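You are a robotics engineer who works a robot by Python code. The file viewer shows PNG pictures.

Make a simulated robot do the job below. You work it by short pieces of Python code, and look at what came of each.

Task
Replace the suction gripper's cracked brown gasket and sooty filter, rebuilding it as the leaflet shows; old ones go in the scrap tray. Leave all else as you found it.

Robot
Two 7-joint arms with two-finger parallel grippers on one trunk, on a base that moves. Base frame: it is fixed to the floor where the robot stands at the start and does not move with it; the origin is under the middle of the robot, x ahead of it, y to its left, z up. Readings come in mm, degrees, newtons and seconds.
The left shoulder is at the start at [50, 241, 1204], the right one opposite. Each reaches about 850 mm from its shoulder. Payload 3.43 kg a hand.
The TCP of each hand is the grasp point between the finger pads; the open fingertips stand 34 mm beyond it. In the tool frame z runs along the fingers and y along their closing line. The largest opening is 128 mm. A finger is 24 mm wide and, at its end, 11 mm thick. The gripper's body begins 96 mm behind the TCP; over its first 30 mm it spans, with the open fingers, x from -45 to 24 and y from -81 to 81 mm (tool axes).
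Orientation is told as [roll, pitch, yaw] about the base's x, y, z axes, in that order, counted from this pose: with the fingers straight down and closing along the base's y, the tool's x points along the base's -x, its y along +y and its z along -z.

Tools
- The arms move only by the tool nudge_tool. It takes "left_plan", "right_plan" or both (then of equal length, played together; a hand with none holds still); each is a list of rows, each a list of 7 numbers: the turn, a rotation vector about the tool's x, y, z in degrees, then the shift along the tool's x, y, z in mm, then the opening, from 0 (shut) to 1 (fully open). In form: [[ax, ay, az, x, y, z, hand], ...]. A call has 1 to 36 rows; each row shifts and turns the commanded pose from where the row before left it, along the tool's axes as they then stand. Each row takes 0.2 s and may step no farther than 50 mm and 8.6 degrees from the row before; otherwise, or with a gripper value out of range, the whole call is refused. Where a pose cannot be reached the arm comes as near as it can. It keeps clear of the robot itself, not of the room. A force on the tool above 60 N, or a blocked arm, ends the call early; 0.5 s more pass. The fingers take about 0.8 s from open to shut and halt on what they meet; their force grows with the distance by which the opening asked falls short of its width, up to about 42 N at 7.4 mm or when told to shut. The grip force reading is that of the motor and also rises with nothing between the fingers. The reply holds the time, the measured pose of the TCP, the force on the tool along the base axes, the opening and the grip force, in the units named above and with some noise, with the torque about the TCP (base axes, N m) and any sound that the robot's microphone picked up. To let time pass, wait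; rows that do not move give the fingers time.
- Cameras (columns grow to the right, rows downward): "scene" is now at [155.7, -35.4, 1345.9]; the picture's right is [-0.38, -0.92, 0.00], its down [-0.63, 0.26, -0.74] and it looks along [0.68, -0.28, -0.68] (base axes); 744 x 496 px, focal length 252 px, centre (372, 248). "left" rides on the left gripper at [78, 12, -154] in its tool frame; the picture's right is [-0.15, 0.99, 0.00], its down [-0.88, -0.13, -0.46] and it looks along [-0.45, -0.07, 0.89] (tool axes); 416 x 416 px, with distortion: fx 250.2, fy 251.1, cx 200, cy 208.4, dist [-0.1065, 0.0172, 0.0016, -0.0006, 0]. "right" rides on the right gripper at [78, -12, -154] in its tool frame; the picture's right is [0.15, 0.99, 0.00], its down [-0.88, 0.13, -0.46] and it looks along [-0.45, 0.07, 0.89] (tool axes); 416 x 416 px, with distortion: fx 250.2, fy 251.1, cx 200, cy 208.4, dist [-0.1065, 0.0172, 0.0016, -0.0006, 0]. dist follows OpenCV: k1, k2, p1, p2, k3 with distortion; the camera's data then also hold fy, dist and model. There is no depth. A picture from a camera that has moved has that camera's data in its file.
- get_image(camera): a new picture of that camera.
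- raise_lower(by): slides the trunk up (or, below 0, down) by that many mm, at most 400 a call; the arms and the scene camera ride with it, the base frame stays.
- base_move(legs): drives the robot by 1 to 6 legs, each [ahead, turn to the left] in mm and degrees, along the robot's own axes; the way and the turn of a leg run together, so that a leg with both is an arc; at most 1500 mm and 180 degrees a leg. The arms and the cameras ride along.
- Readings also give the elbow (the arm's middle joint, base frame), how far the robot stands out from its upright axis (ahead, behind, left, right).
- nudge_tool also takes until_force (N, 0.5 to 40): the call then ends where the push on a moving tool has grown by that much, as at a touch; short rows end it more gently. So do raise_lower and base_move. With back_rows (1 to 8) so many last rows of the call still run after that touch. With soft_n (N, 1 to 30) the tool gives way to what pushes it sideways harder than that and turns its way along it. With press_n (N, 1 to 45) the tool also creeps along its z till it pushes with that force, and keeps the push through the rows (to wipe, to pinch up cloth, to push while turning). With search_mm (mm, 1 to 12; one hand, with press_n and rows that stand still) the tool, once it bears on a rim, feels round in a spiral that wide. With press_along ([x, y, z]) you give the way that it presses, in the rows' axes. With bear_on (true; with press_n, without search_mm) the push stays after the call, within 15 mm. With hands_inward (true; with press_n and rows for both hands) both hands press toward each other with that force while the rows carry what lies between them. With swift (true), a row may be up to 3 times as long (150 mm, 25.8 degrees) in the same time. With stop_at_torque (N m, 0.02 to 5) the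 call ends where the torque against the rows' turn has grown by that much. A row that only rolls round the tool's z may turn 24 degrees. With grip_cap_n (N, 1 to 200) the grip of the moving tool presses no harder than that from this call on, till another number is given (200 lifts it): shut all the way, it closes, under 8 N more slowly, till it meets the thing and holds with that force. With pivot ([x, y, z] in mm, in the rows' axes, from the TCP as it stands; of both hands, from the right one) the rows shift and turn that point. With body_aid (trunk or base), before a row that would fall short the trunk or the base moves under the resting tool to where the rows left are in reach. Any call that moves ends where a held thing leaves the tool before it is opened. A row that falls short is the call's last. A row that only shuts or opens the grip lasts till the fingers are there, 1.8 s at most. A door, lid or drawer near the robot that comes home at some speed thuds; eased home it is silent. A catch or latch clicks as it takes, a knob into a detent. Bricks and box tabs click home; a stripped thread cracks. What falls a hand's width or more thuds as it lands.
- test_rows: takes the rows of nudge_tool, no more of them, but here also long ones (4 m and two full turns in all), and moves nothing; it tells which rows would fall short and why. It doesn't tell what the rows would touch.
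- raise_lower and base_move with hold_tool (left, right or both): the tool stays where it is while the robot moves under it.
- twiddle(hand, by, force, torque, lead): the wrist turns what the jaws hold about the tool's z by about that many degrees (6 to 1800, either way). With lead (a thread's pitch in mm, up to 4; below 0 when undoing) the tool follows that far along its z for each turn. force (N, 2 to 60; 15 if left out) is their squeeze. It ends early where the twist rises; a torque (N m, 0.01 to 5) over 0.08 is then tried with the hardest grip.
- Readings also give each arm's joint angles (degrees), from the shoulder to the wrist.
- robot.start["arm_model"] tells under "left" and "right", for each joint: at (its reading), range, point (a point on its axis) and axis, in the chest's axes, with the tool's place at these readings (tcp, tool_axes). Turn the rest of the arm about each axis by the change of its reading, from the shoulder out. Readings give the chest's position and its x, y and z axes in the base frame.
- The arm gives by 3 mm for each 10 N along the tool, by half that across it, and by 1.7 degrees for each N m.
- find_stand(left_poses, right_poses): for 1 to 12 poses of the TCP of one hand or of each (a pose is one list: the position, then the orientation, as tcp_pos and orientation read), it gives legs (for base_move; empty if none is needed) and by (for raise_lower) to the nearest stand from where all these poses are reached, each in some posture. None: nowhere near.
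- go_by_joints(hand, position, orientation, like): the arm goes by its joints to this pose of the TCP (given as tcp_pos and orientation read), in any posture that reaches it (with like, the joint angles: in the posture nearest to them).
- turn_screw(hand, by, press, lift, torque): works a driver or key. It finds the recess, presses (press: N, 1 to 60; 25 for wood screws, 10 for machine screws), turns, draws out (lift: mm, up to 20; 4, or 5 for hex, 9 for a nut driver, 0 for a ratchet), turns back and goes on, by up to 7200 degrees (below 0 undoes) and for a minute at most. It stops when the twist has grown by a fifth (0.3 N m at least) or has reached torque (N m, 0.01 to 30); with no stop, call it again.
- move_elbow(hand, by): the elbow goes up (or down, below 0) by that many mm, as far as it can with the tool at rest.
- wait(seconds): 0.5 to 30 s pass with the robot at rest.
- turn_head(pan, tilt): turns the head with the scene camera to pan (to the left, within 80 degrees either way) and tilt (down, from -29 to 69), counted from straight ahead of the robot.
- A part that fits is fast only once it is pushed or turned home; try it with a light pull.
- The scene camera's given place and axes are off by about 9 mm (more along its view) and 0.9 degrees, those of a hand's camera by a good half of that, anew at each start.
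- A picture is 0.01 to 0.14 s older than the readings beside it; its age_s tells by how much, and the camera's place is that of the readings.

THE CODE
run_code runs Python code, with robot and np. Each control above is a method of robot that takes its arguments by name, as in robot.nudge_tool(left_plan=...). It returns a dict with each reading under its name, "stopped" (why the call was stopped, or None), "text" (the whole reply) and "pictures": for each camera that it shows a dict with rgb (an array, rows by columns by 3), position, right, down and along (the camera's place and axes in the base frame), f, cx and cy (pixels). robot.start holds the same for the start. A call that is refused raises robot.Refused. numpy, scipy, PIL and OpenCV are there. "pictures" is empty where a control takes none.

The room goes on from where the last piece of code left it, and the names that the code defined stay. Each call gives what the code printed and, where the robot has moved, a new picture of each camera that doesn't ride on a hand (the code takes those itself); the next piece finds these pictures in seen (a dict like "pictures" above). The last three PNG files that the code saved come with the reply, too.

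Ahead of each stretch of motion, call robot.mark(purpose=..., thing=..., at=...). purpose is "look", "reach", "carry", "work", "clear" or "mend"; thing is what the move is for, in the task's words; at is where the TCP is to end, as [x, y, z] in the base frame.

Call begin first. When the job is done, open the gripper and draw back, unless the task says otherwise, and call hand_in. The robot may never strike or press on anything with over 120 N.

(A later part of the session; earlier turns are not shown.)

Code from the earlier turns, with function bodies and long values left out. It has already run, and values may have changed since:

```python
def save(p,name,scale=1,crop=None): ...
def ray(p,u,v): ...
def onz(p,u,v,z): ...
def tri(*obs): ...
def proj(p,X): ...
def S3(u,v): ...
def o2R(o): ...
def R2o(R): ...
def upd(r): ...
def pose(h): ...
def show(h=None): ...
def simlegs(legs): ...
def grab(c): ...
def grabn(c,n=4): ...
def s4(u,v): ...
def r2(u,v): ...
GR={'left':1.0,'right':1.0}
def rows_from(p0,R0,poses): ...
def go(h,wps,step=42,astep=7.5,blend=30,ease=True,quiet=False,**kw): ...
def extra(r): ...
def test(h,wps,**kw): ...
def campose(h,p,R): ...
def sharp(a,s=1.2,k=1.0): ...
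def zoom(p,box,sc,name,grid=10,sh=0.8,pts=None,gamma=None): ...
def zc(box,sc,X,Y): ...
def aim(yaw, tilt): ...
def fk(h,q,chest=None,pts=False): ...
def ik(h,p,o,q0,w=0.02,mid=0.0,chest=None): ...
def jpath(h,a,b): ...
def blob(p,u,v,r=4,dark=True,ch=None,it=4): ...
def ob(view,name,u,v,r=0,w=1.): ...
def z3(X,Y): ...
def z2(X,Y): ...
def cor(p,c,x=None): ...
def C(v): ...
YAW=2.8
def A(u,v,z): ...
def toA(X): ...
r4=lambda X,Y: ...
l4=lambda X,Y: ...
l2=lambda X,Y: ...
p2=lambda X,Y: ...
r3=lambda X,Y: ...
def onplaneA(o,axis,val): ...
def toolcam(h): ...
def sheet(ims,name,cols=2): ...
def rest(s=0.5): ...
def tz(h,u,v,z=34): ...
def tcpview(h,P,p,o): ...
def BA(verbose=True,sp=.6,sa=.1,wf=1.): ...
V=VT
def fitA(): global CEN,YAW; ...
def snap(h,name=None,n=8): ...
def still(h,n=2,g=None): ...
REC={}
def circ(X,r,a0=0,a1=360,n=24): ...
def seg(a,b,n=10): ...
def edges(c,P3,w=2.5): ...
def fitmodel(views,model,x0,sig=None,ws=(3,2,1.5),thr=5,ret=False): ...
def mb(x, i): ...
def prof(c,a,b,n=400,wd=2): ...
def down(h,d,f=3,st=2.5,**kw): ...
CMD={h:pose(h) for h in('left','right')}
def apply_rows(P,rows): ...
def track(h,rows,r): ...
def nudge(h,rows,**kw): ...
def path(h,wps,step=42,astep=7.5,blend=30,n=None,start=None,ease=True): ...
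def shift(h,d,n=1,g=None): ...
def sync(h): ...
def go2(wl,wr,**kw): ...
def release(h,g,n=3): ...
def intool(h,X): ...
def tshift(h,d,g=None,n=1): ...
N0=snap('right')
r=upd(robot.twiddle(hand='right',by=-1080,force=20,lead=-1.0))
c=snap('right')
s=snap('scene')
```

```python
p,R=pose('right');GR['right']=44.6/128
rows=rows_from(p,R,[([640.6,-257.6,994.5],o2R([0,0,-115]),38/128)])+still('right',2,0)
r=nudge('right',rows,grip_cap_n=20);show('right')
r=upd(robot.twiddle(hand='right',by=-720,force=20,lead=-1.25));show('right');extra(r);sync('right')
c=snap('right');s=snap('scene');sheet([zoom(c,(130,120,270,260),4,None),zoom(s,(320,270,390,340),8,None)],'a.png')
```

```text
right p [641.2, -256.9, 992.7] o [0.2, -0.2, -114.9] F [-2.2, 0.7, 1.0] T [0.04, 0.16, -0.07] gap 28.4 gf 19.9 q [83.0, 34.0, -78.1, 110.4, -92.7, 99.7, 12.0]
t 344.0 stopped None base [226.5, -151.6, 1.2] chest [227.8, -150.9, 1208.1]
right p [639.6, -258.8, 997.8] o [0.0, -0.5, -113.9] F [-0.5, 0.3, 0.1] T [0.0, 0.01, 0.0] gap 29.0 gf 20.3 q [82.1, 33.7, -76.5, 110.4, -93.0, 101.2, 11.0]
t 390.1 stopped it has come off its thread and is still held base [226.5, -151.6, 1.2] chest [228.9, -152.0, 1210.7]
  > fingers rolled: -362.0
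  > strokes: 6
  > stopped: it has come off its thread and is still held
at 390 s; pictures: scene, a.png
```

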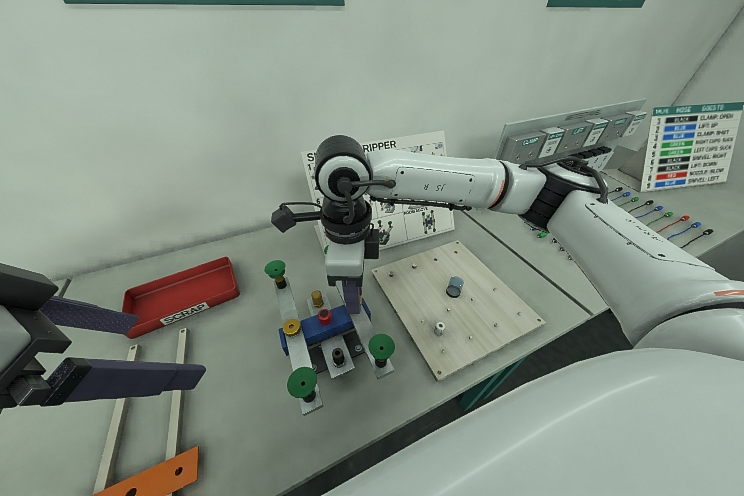

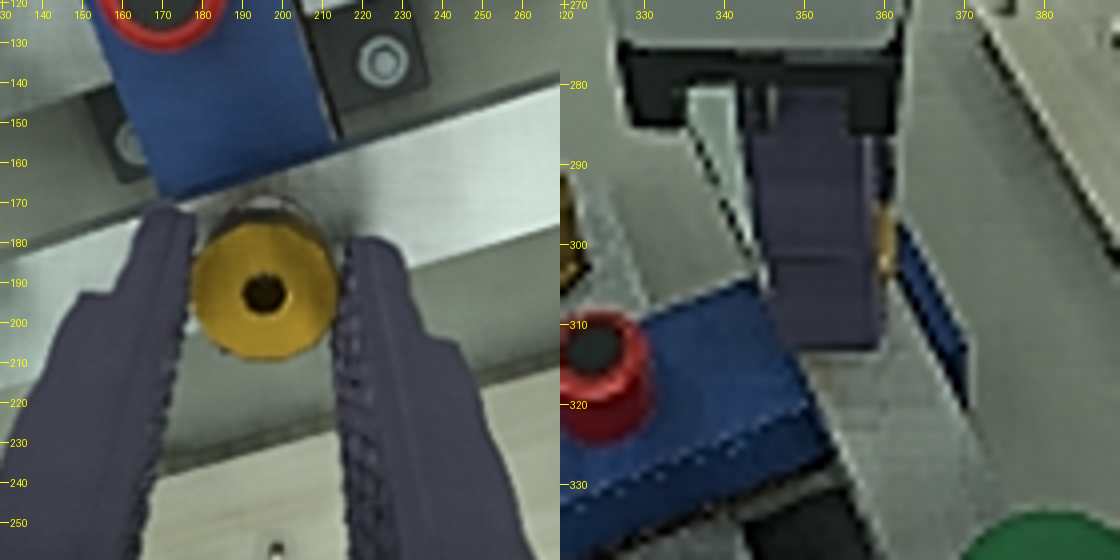

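```python
GR['right']=0;p,R=pose('right');REC['nutR_off']=(p,R)
robot.mark(purpose='carry',thing='right thumb nut',at=[680,-402,899])
go('right',[(p+[0,0,40],None),([680,-402,1005],[0,0,-87]),([680,-402,910],None)],step=[20,42,32],blend=30)
c=snap('right','R10')
r=down('right',18)
c2=snap('right');zoom(c2,(0,0,416,300),3,'a.png',20)
```

```text
right p [678.1, -400.8, 910.9] o [0.2, 0.2, -86.8] F [-0.2, -0.3, 0.4] T [0.01, -0.02, 0.0] gap 1.5 gf 0.0 q [78.4, 54.9, -85.0, 106.1, -97.6, 87.4, -40.5]
t 392.8 stopped stopped in row 10 (right hand): the held thing left the tool; the commanded pose is now the measured one base [226.5, -151.6, 1.2] chest [228.8, -150.8, 1198.7]
  > right joints allow a turn about the tool's z of: [210.0, -130.0]
  > heard: thud
  > stopped in row 10 (right hand): the held thing left the tool; the commanded pose is now the measured one
right p [680.0, -400.7, 897.2] o [0.2, 0.2, -86.8] F [0.5, 0.3, 0.9] T [-0.02, -0.01, -0.02] gap 0.2 gf 32.9 q [77.1, 54.8, -85.5, 105.6, -98.8, 86.0, -40.7]
t 394.8 stopped stopped in row 7 (right hand): the force on the tool changed by as much as was asked; the commanded pose now lies on the row's line, as far along as the tool got base [226.5, -151.6, 1.2] chest [228.8, -150.8, 1198.7]
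at 395 s; pictures: scene, a.png
```

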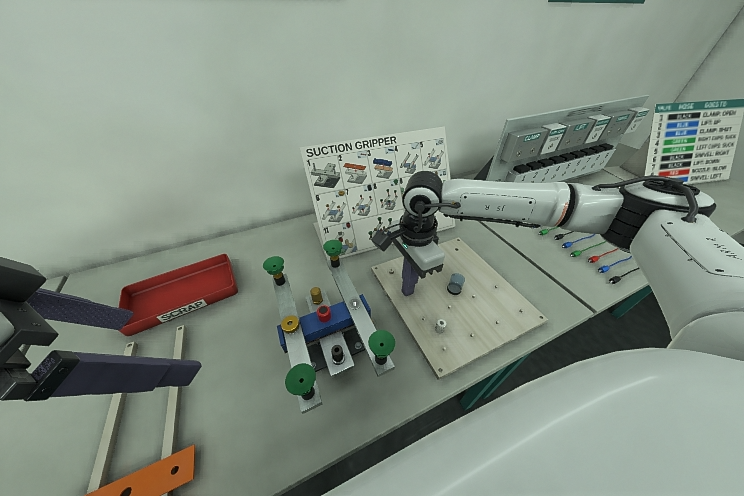

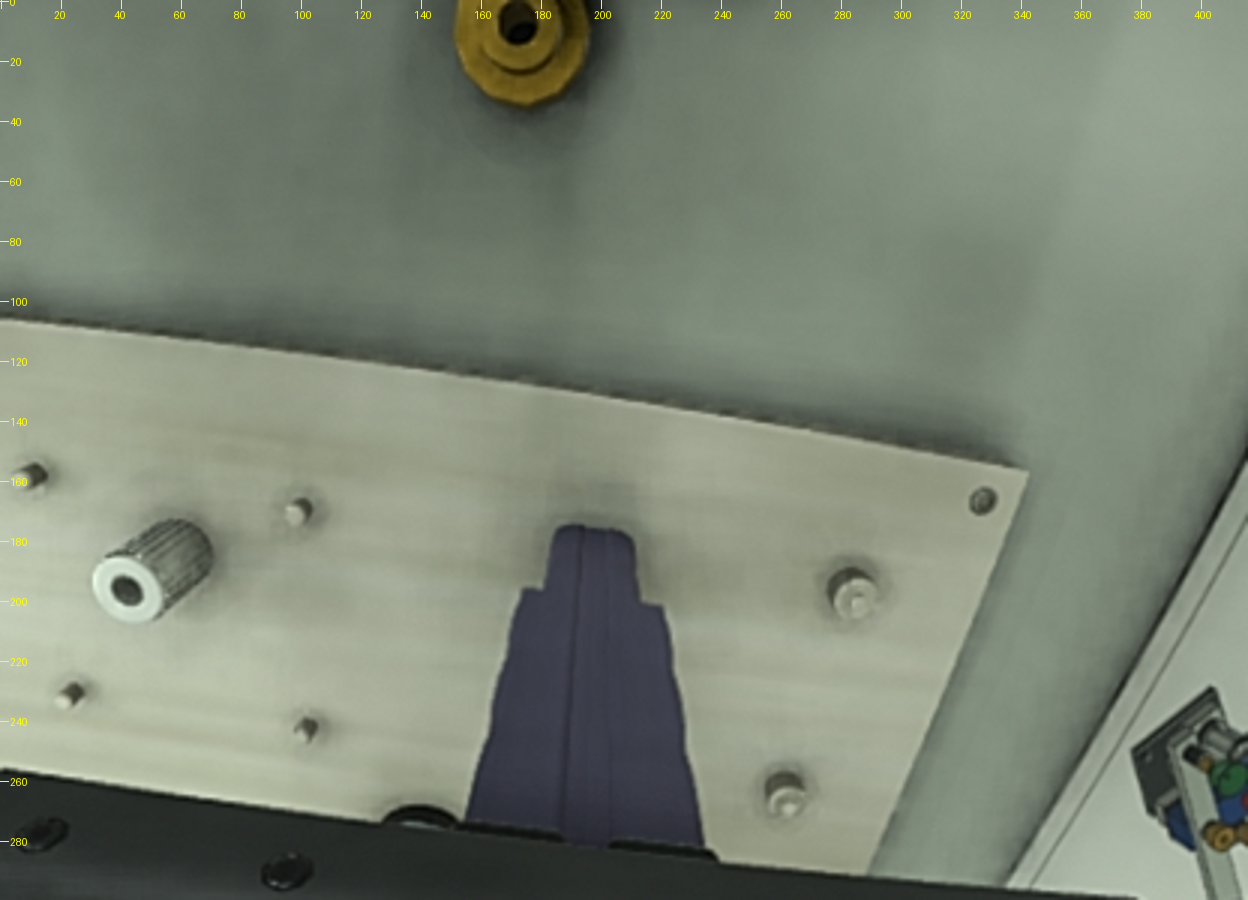

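```python
V['R11']=('right',tcpview('right',c2,*pose('right')));R11=C('R11');R10=C('R10');s=snap('scene');l=snap('left')
sheet([zoom(R10,(130,0,220,70),7,None,gamma=.7),zoom(R11,(130,0,220,70),7,None,gamma=.7),zoom(s,(325,275,395,330),9,None),zoom(l,(115,220,185,275),9,None),zoom(R11,(250,175,310,225),10,None),zoom(R11,(20,160,90,215),9,None)],'a.png')
for z in(851,858,864): X=onz(R11,172,7,z);print(X.round(1),toA(X))
```

```text
[ 639.1 -277.9  851. ] [ -2.3 -80.1 851. ]
[ 640.1 -279.5  858. ] [ -1.3 -81.7 858. ]
[ 640.9 -280.9  864. ] [ -0.6 -83.1 864. ]
at 395 s; pictures: a.png
```

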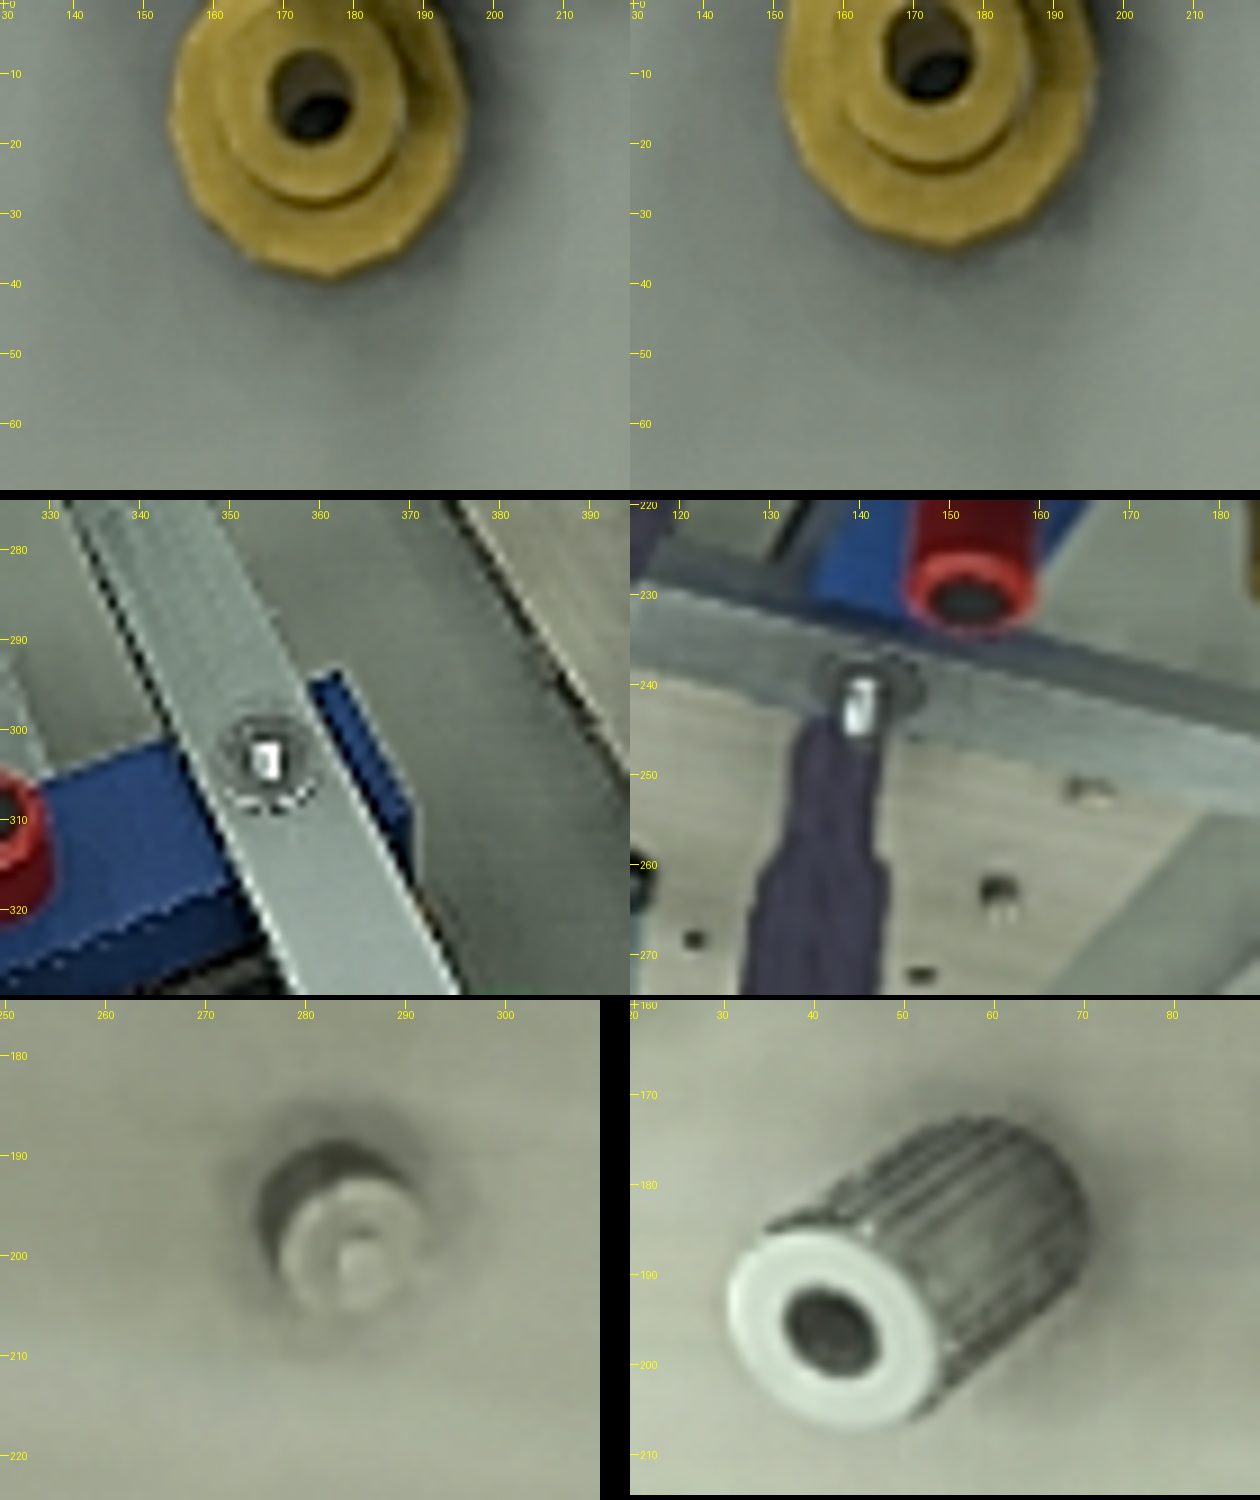

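```python
pw=np.array([640.4,-257.8,986.])
robot.mark(purpose='reach',thing='right washer',at=pw.tolist())
go('right',[([680,-400,1000],None,20),(pw+[0,0,55],[0,0,YAW-90],36),(pw,None)],step=[35,42,22],blend=35,grip_cap_n=8)
c=snap('right','R12');s=snap('scene');zoom(c,(140,130,260,240),8,'a.png',10,pts=proj(c,[A(0,-60,946),A(0,-60,958)]))
```

```text
right p [639.2, -256.7, 987.5] o [0.2, 0.1, -86.9] F [-0.3, 0.0, 0.3] T [-0.01, -0.02, 0.01] gap 34.7 gf 0.1 q [87.5, 34.6, -82.1, 110.8, -89.8, 96.7, -15.4]
t 397.3 stopped None base [226.5, -151.6, 1.2] chest [228.3, -150.6, 1197.6]
  > right joints allow a turn about the tool's z of: [180.0, -150.0]
at 397 s; pictures: scene, a.png
```

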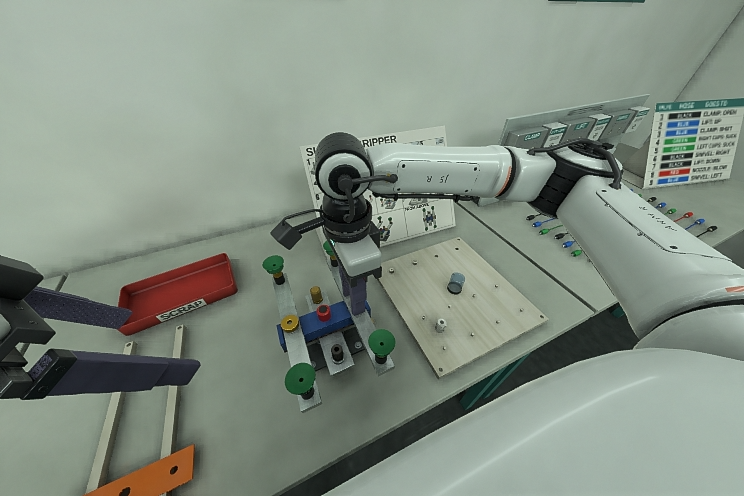

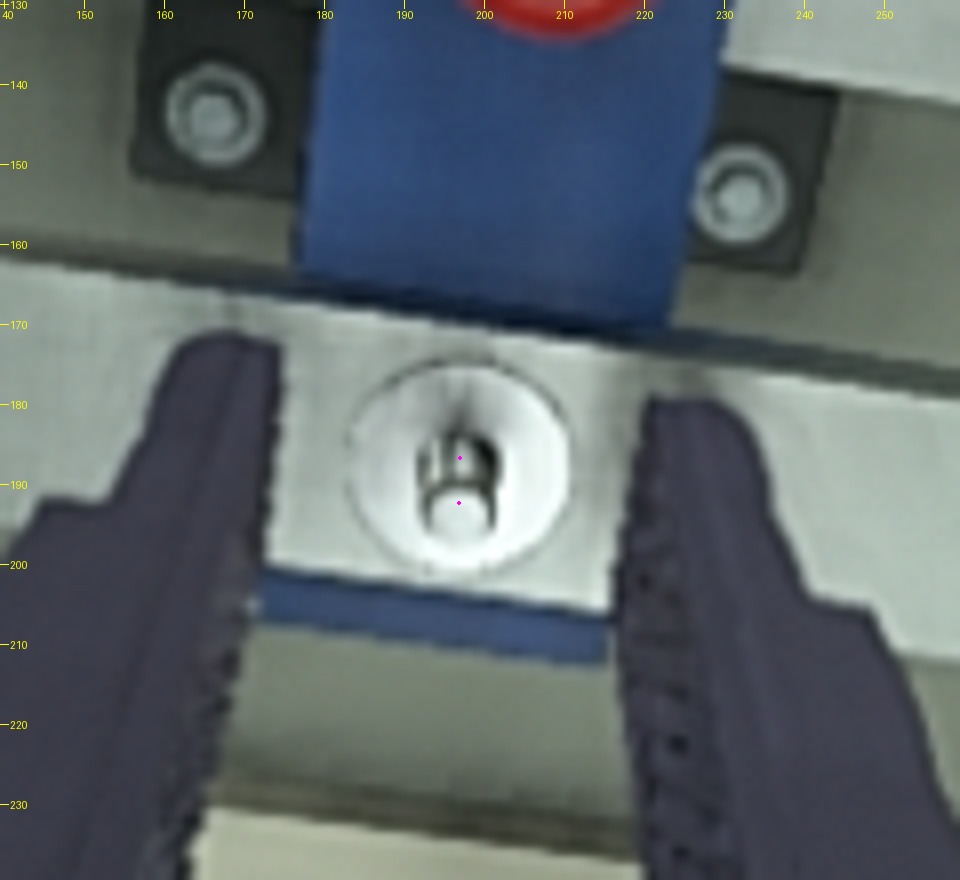

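```python
x,e,n=fitmodel([c],lambda x,i:[circ([x[0],x[1],946],x[2],0,360,36)],[640.4,-258.8,12]);print(x,e,n,intool('right',[x[0],x[1],946]))
d=np.array([x[0],x[1],0])-np.r_[pose('right')[0][:2],0];print(d)
robot.mark(purpose='reach',thing='right washer',at=[x[0],x[1],978])
rows=shift('right',[d[0]*.6,d[1]*.6,-3],1)+shift('right',[0,0,-12],6)
r=nudge('right',rows,until_force=3);show('right')
c=snap('right');zoom(c,(140,130,260,240),8,'a.png',10)
x,e,n=fitmodel([c],lambda x,i:[circ([x[0],x[1],946],x[2],0,360,36)],x);print(x,e,n,intool('right',[x[0],x[1],946]))
```

```text
[ 640.79 -259.08   11.39] 0.09 34 [-2.53  1.31 41.5 ]
[ 1.59 -2.38  0.  ]
right p [640.2, -258.5, 981.1] o [0.2, 0.1, -86.9] F [0.0, 0.1, 0.3] T [0.01, 0.02, 0.03] gap 34.7 gf 0.1 q [86.8, 34.8, -82.6, 110.6, -90.6, 96.1, -16.0]
t 398.8 stopped stopped in row 5 (right hand): the force on the tool changed by as much as was asked; the commanded pose now lies on the row's line, as far along as the tool got base [226.5, -151.6, 1.2] chest [228.3, -150.6, 1197.6]
[ 639.98 -259.34   11.46] 0.1 35 [-0.89 -0.39 35.1 ]
at 399 s; pictures: scene, a.png
```

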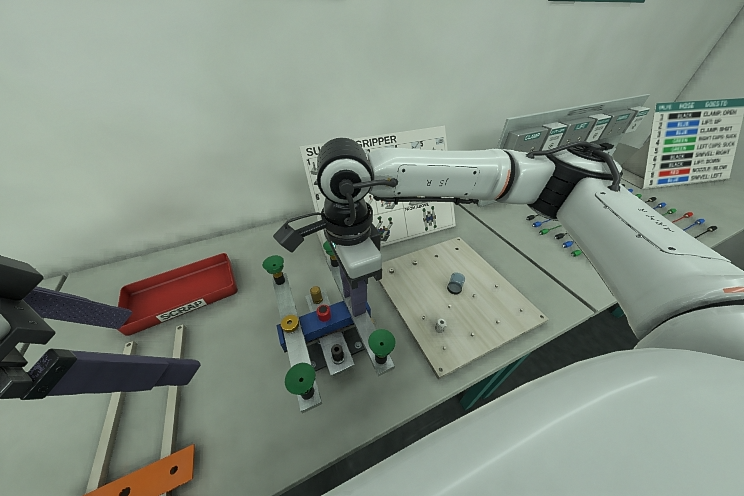

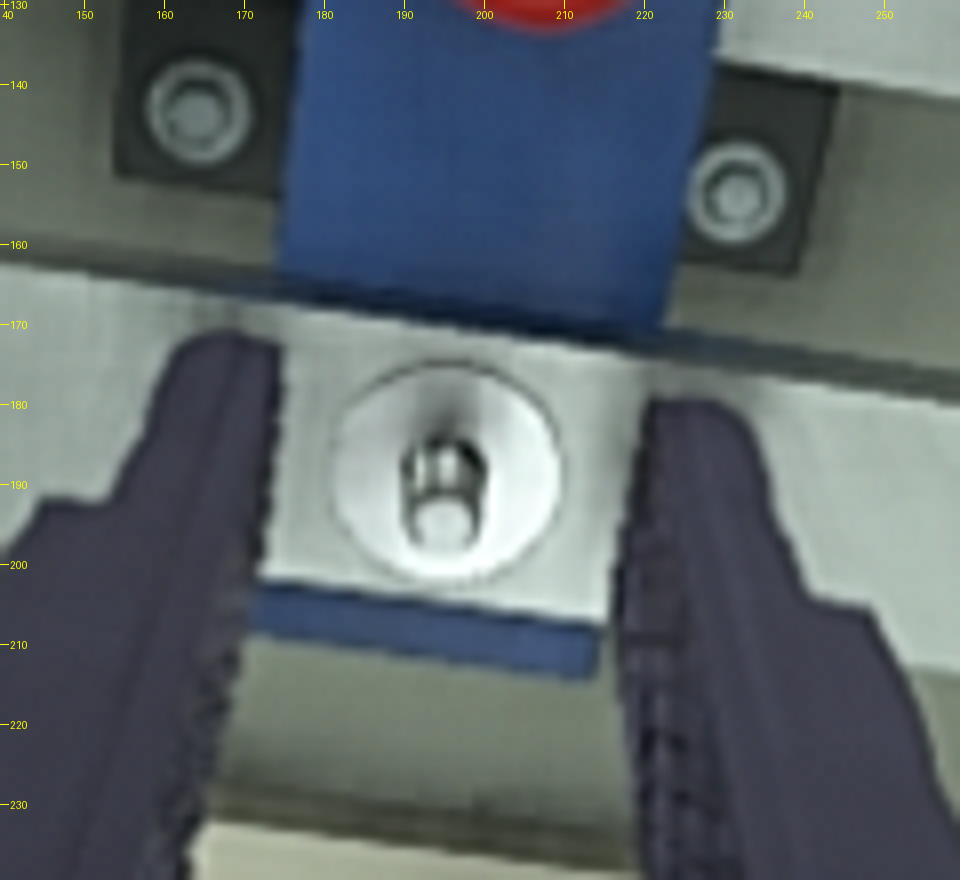

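```python
robot.mark(purpose='carry',thing='right washer',at=[640.2,-258.5,987])
r=nudge('right',shift('right',[0,0,-0.5],1,28)+still('right',2,0),grip_cap_n=8);show('right')
REC['washR']=pose('right');W0=snap('right')
r=nudge('right',shift('right',[0,0,6],2)+still('right',3));show('right');extra(r)
c=snap('right');sheet([zoom(W0,(160,150,235,220),8,None),zoom(c,(160,150,235,220),8,None)],'a.png')
```

```text
right p [640.3, -258.8, 981.1] o [0.1, 0.1, -86.9] F [-1.7, -0.3, 2.7] T [-0.04, 0.03, 0.03] gap 23.5 gf 5.7 q [86.8, 34.8, -82.6, 110.5, -90.5, 96.2, -16.1]
t 400.3 stopped None base [226.5, -151.6, 1.2] chest [228.1, -150.6, 1197.6]
right p [640.2, -258.7, 986.6] o [0.1, 0.1, -86.9] F [0.5, 0.2, -0.6] T [-0.01, 0.04, 0.05] gap 23.5 gf 5.7 q [87.2, 34.8, -82.2, 110.5, -90.0, 96.7, -16.0]
t 401.4 stopped None base [226.5, -151.6, 1.2] chest [228.4, -150.6, 1197.6]
  > right joints allow a turn about the tool's z of: [180.0, -150.0]
at 401 s; pictures: scene, a.png
```

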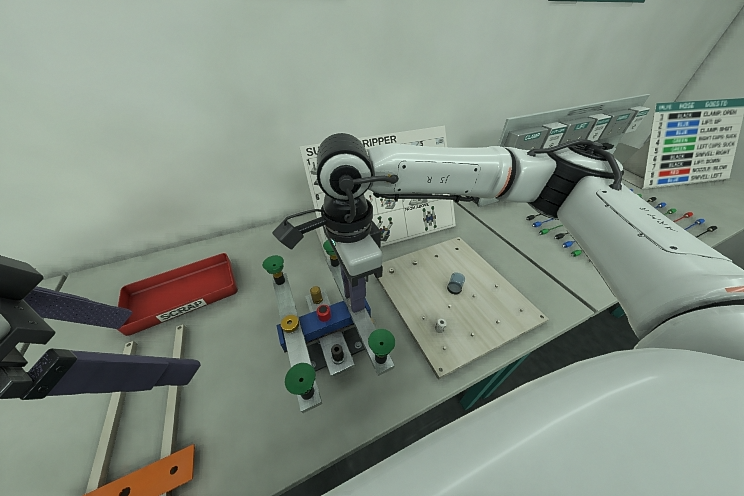

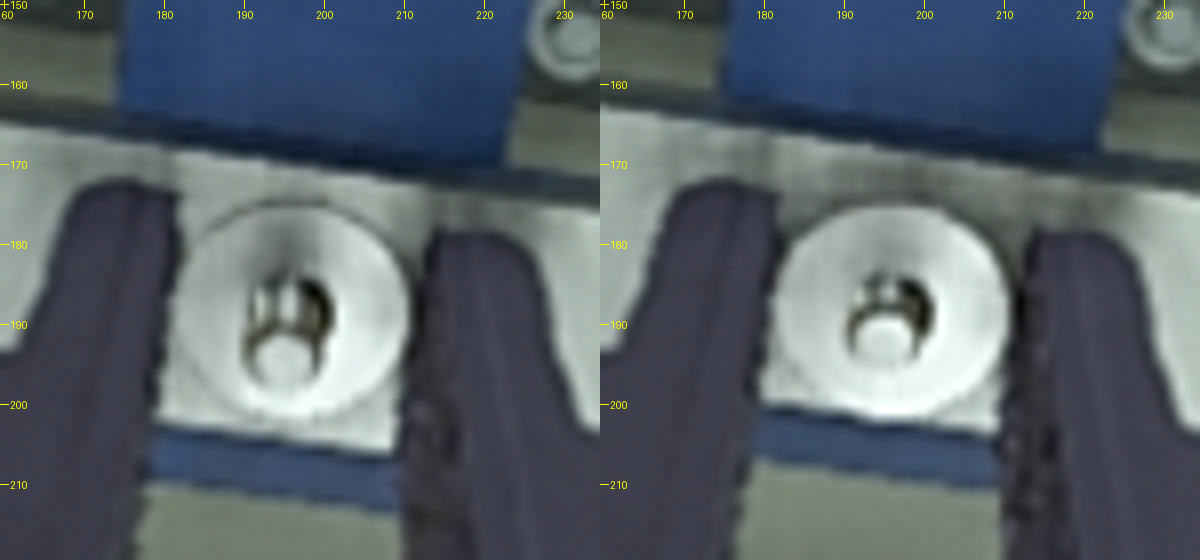

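```python
W1=c
def heldcircle(h,c,z,r0,a0=0,a1=360,x0=(0,0),n=36):
    t=toolcam(h);t['rgb']=c['rgb']
    return fitmodel([t],lambda x,i:[circ([x[0],x[1],z],x[2],a0,a1,n)],[*x0,r0],sig=[3,3,1])
print(heldcircle('right',W0,32,12),heldcircle('right',W1,32,12))
R3c=C('R3');R4c=C('R4');L2c=C('L2');R10=C('R10');R11=C('R11')
sheet([zoom(R11,(265,180,305,220),12,None),zoom(R11,(240,245,280,285),12,None),zoom(R3c,(242,80,282,120),12,None),zoom(R3c,(196,74,236,114),12,None),zoom(R10,(260,170,300,210),12,None),zoom(R10,(236,235,276,275),12,None)],'a.png',2)
```

```text
(array([-0.47, -0.01, 12.3 ]), 0.29, 28) (array([ 0.64, -0.07, 11.78]), 0.12, 34)
at 401 s; pictures: a.png
```

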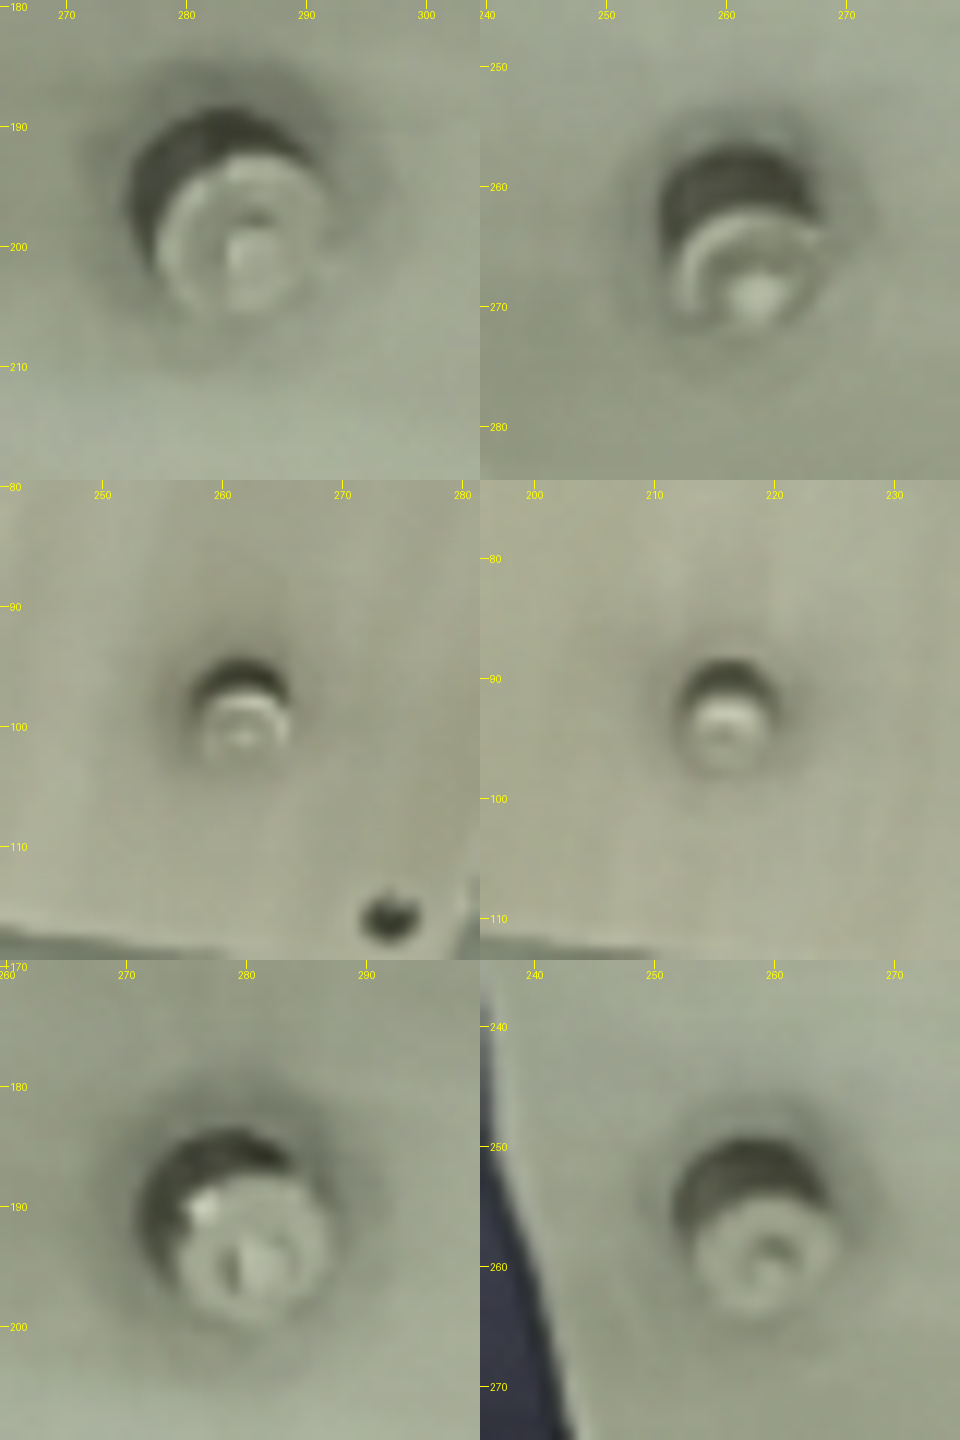

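```python
print('p1 top',tri((R11,284.8,199.2),(R3c,262,100.8),(R10,280.6,193.3)))
print('p1 pin',tri((R11,286,201.2),(R3c,262,101.8),(R10,281.8,195)))
print('p2 top',tri((R11,262.3,266.8),(R3c,216,95),(R10,259.3,259)))
print('p2 pin',tri((R11,262.7,269),(R3c,216,96),(R10,259.8,261)))
for nm,uv in[('p1',(282.3,195.3)),('p2',(260.8,261.7))]: print(nm,'base',onz(R11,*uv,863.2).round(1))
for z in(868,870,872,874): print(z,onz(R11,284.8,199.2,z).round(1),onz(R11,286,201.2,z+4).round(1),onz(R11,262.3,266.8,z).round(1))
```

```text
p1 top (array([ 751.5, -392. ,  871.9]), [0.7, 1.6, 1.3])
p1 pin (array([ 751.7, -392.3,  874.8]), [0.5, 1.4, 1.2])
p2 top (array([ 755.4, -462.6,  871.2]), [1.0, 1.6, 1.6])
p2 pin (array([ 755.2, -462.5,  874.4]), [1.0, 1.5, 1.5])
p1 base [ 751.9 -391.7  863.2]
p2 base [ 755.7 -461.7  863.2]
868 [ 753.  -392.8  868. ] [ 752.8 -392.8  872. ] [ 756.8 -463.8  868. ]
870 [ 752.1 -392.1  870. ] [ 751.8 -392.   874. ] [ 755.9 -462.2  870. ]
872 [ 751.2 -391.3  872. ] [ 750.9 -391.3  876. ] [ 754.9 -460.7  872. ]
874 [ 750.3 -390.6  874. ] [ 750.  -390.5  878. ] [ 753.9 -459.2  874. ]
at 401 s; pictures: none, as the robot has not moved
```

```python
PED1=np.array([751.7,-391.9,871.]);PED2=np.array([755.5,-461.8,871.])
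p=CMD['right'][0]
robot.mark(purpose='carry',thing='right washer',at=[751.7,-391.9,905])
go('right',[(p+[0,0,32],None),([PED1[0],PED1[1],990],None),([PED1[0],PED1[1],914],None)],step=[14,32,24],blend=22)
c=snap('right');zoom(c,(160,150,235,220),10,'a.png',10,pts=proj(c,[PED1,PED1+[0,0,3.5]]))
print(heldcircle('right',c,32,12),intool('right',PED1))
```

```text
right p [641.1, -258.8, 996.4] o [-0.1, 0.0, -87.0] F [-0.5, -0.4, -0.1] T [-0.01, -0.04, 0.0] gap 13.8 gf 0.0 q [87.5, 34.8, -81.8, 110.3, -89.5, 97.1, -16.3]
t 402.4 stopped stopped in row 3 (right hand): the held thing left the tool; the commanded pose is now the measured one base [226.5, -151.6, 1.2] chest [228.6, -149.6, 1204.6]
  > right joints allow a turn about the tool's z of: [180.0, -150.0]
  > stopped in row 3 (right hand): the held thing left the tool; the commanded pose is now the measured one
(array([ 0.56, -1.19, 13.16]), 0.22, 9) [-138.71  103.7   125.22]
at 403 s; pictures: scene, a.png
```

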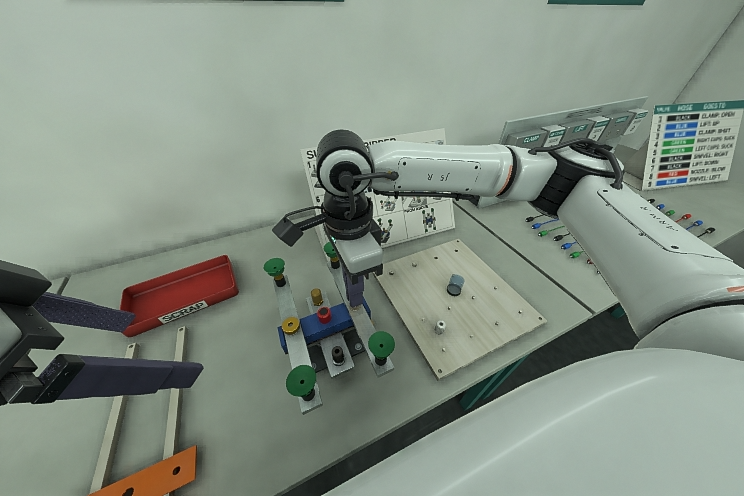

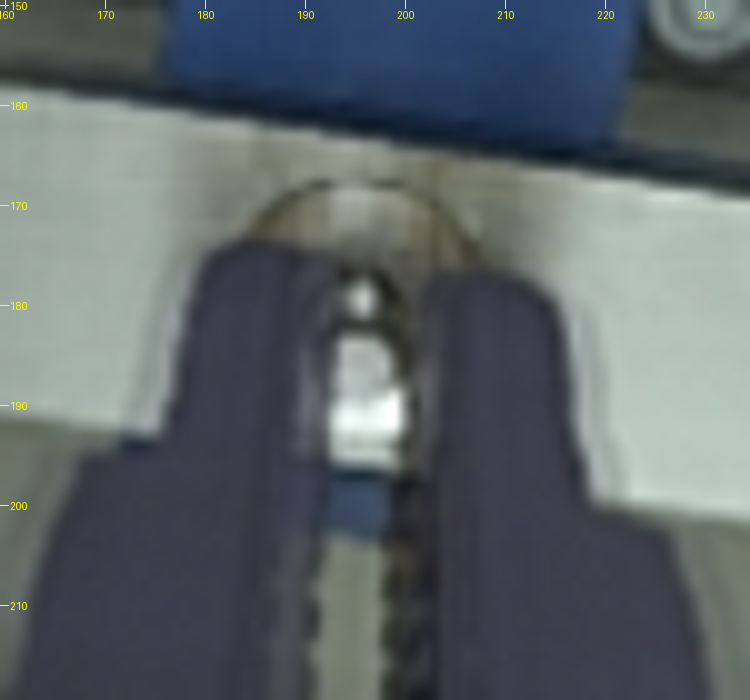

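```python
sync('right');sync('left');GR['right']=14/128
pl=np.array([634.7,-138.5,983.5])
robot.mark(purpose='reach',thing='left thumb nut',at=pl.tolist())
go2([([600,-10,1085],[0,-15,-52],100),(pl+[0,0,70],[0,0,-57],46),(pl+[0,0,35],None,46)],[([640,-262,1050],None,30),([620,-490,1050],[0,0,-87],46)],blend=30,step=38)
c=snap('left','L13');zoom(c,(60,60,340,300),4,'a.png',20,pts=proj(c,[A(0,60,963),A(0,0,964.9),A(0,-60,958)]))
```

```text
left p [635.2, -137.4, 1017.7] o [0.0, 0.3, -57.1] F [-0.3, -0.3, -0.8] T [0.01, -0.02, 0.0] gap 45.7 gf 0.0 q [102.3, 13.9, -95.0, 97.5, -78.2, 86.7, -155.8]
right p [620.4, -489.4, 1049.0] o [0.0, -0.2, -86.9] F [0.0, -0.4, -0.7] T [0.0, -0.02, 0.01] gap 48.5 gf 0.1 q [89.0, 73.4, -73.4, 115.7, -83.4, 104.3, -48.7]
t 405.5 stopped None base [226.5, -151.6, 1.2] chest [228.7, -151.2, 1206.3]
  > left joints allow a turn about the tool's z of: [10.0, -360.0]
  > right joints allow a turn about the tool's z of: [220.0, -120.0]
at 405 s; pictures: scene, a.png
```

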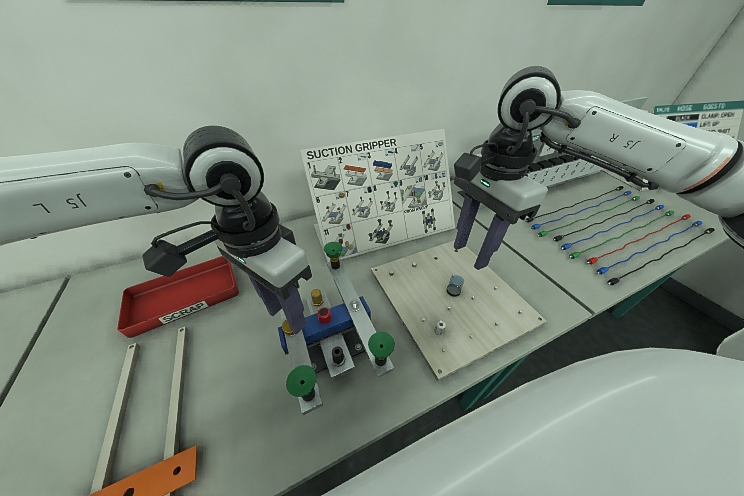

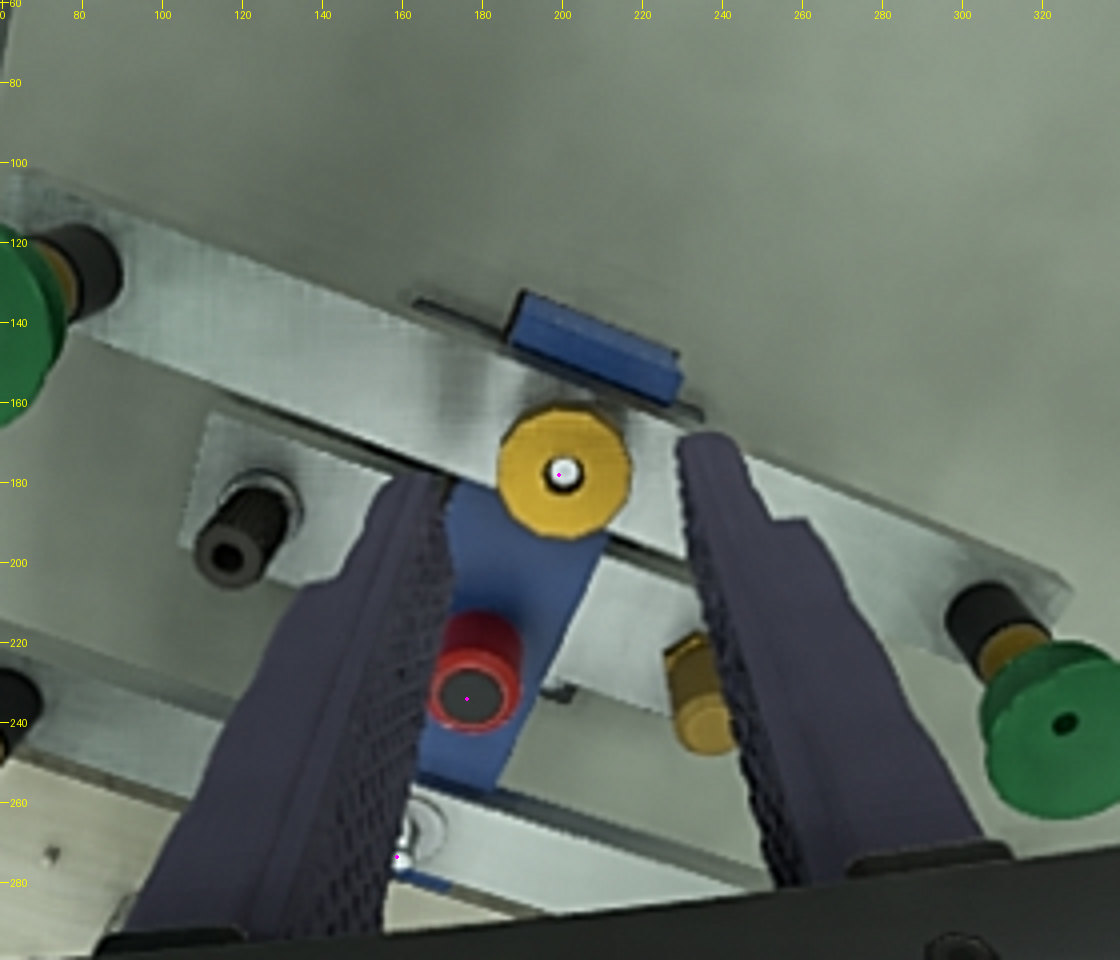

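```python
b=(60,60)
ob('L13','nutL',*zc(b,4,564,472));ob('L13','red',*zc(b,4,471,695),10);ob('L13','cBL',*zc(b,4,1064,723),5)
ob('L13','oldf',*zc(b,4,227,557),5);ob('R9','oldf',*zc(b,4,235,147),7)
ob('R11','filt',42.3,196.4,7);ob('R11','bBL',*z3(982,500),6)
BA(['nutR','nutL','red','oldf','filt'],sp=.8);fitA()
c=C('L13');x,e,n=fitmodel([c],lambda x,i:[circ([x[0],x[1],962.5],x[2],-110,130,30)],[635.5,-138,14.7]);print(x,e,n,intool('left',[x[0],x[1],962.5]))
d=np.array([x[0],x[1],983])-pose('left')[0];print(d)
go('left',[(CMD['left'][0]+d,None,42)],step=16)
c=snap('left','L14');x,e,n=fitmodel([c],lambda x,i:[circ([x[0],x[1],962.5],x[2],-110,130,30)],x);print(x,e,n,intool('left',[x[0],x[1],962.5]))
zoom(c,(140,130,260,240),8,'a.png',10)
```

```text
scene [  9.15  -0.88 -19.31  -0.58   0.65   0.65] sd [1.37 1.38 1.42 0.15 0.14 0.14]
left [-0.15  0.67  6.49 -0.18 -0.16 -0.05] sd [0.52 0.58 1.1  0.13 0.12 0.11]
right [ 4.6   1.22 -0.27  0.2  -0.17 -0.13] sd [0.4  0.5  1.05 0.11 0.1  0.08]
filt [ 568.  -418.5  890.6] [0.5 0.5 1.1]
nutL [ 634.9 -138.3  961.3] [0.5 0.5 1.2]
nutR [ 640.4 -258.   961.1] [0.5 0.7 1.5]
oldf [ 570.1 -201.   940.6] [0.6 0.5 1.4]
red [ 637.9 -197.8  964.4] [0.5 0.4 1.1]
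cost 33.6 finger [11.2 33.6  1.4] rms 0.1 []
dv {'P0': [0.0, -0.0, 0.0], 'L0': [0.2, 0.2, -0.1], 'R0': [-0.0, -0.0, -0.0], 'P2': [0.1, 0.0, -0.1], 'L2': [-0.8, -0.2, -0.3], 'R1': [-0.3, 0.0, 0.1], 'R3': [0.3, -0.3, -0.7], 'R4': [-0.1, -0.3, 0.8], 'L4': [0.2, -0.7, 0.0], 'R6': [0.5, -0.2, 0.2], 'R7': [-0.0, 0.0, -0.0], 'R8': [-0.1, 1.0, -0.0], 'R9': [0.8, -0.6, -0.1], 'R10': [0.0, -0.0, 0.0], 'R11': [0.1, 0.8, -0.2], 'R12': [0.0, 0.0, -0.0], 'L13': [-0.6, 0.4, -0.4]}
CEN [ 637.4 -197.7    0. ] YAW 2.76 red [  0.4  -0.1 964.4]
[ 636.1  -137.68   14.45] 0.19 30 [-1.01  0.6  55.2 ]
[  0.9   -0.28 -34.7 ]
left p [636.6, -138.4, 983.7] o [0.2, 0.1, -57.0] F [0.3, 0.1, 1.2] T [0.01, 0.01, 0.01] gap 45.7 gf 0.0 q [99.0, 13.6, -97.6, 98.0, -82.2, 83.6, -155.2]
t 407.0 stopped None base [226.5, -151.6, 1.2] chest [228.7, -151.2, 1206.3]
  > left joints allow a turn about the tool's z of: [10.0, -360.0]
[ 636.07 -138.49   14.55] 0.29 30 [ 0.18 -0.57 21.2 ]
at 407 s; pictures: scene, a.png
```

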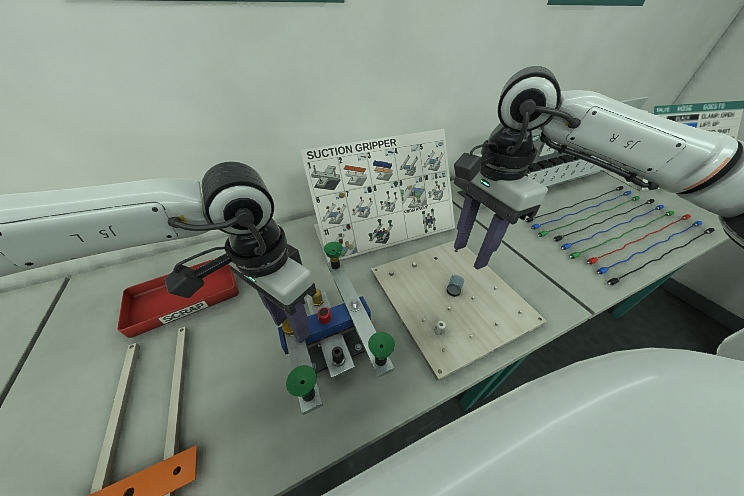

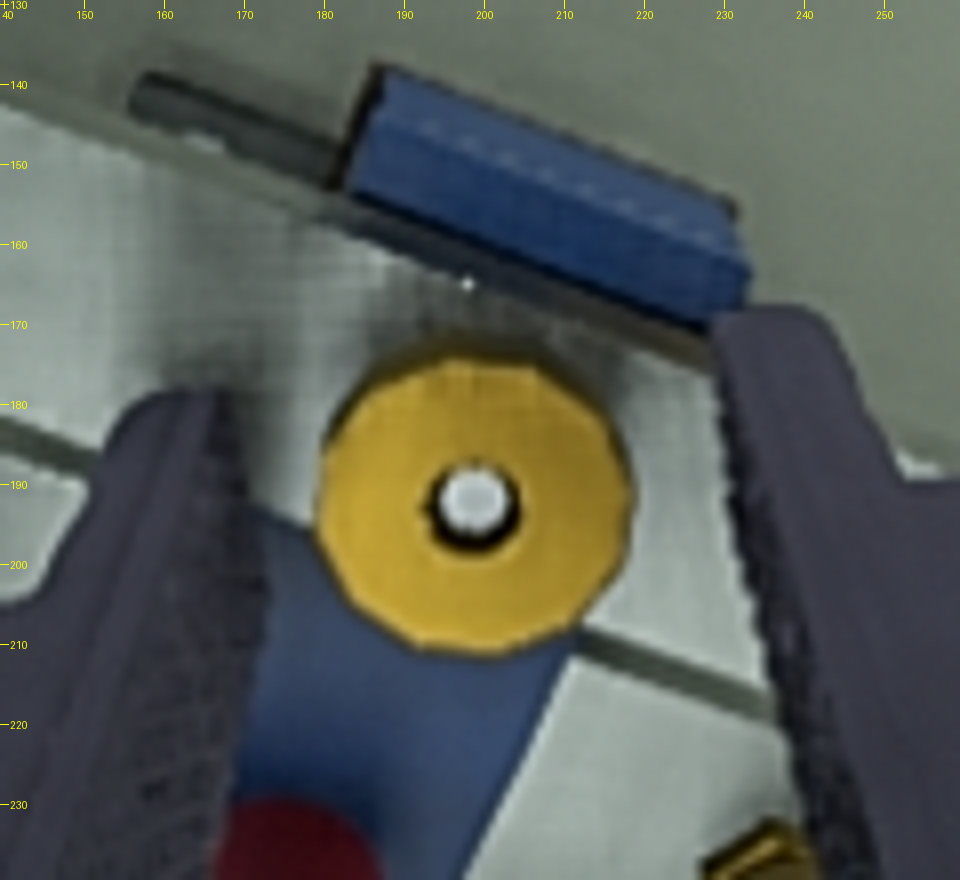

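```python
robot.mark(purpose='work',thing='left thumb nut',at=[636,-138.5,993])
r=nudge('left',tshift('left',[0.1,-0.5,0],38)+still('left',1,0),grip_cap_n=25);show('left')
REC['nutL_on']=pose('left');NL0=snap('left')
def rolls(deg,g,st=24):
    n=int(np.ceil(abs(deg)/st));return [[0,0,deg/n,0,0,0,g/128.]]*n
print(robot.test_rows(left_plan=rolls(-312,0))['text'])
r=nudge('left',rolls(-24,0,8)+rolls(-288,0),stop_at_torque=1.0);show('left');extra(r)
c=snap('left');sheet([zoom(NL0,(150,140,250,240),6,None),zoom(c,(150,140,250,240),6,None)],'a.png')
```

```text
left p [635.4, -140.7, 982.5] o [0.3, 0.1, -57.1] F [0.0, 0.3, 0.0] T [0.01, -0.01, -0.02] gap 28.2 gf 22.9 q [99.0, 13.5, -97.5, 97.9, -82.2, 83.7, -155.2]
t 407.9 stopped None base [226.5, -151.6, 1.2] chest [228.7, -151.2, 1206.3]
every row is in reach
left p [635.1, -138.8, 984.7] o [-0.1, -0.1, -104.9] F [-2.1, 0.4, 5.5] T [0.11, -0.05, 0.0] gap 27.3 gf 22.4 q [122.0, 5.3, -123.4, 98.0, -57.5, 60.4, 147.7]
t 411.3 stopped None base [226.5, -151.6, 1.2] chest [229.1, -150.5, 1204.5]
  > left joints allow a turn about the tool's z of: [330.0, -50.0]
at 411 s; pictures: scene, a.png
```

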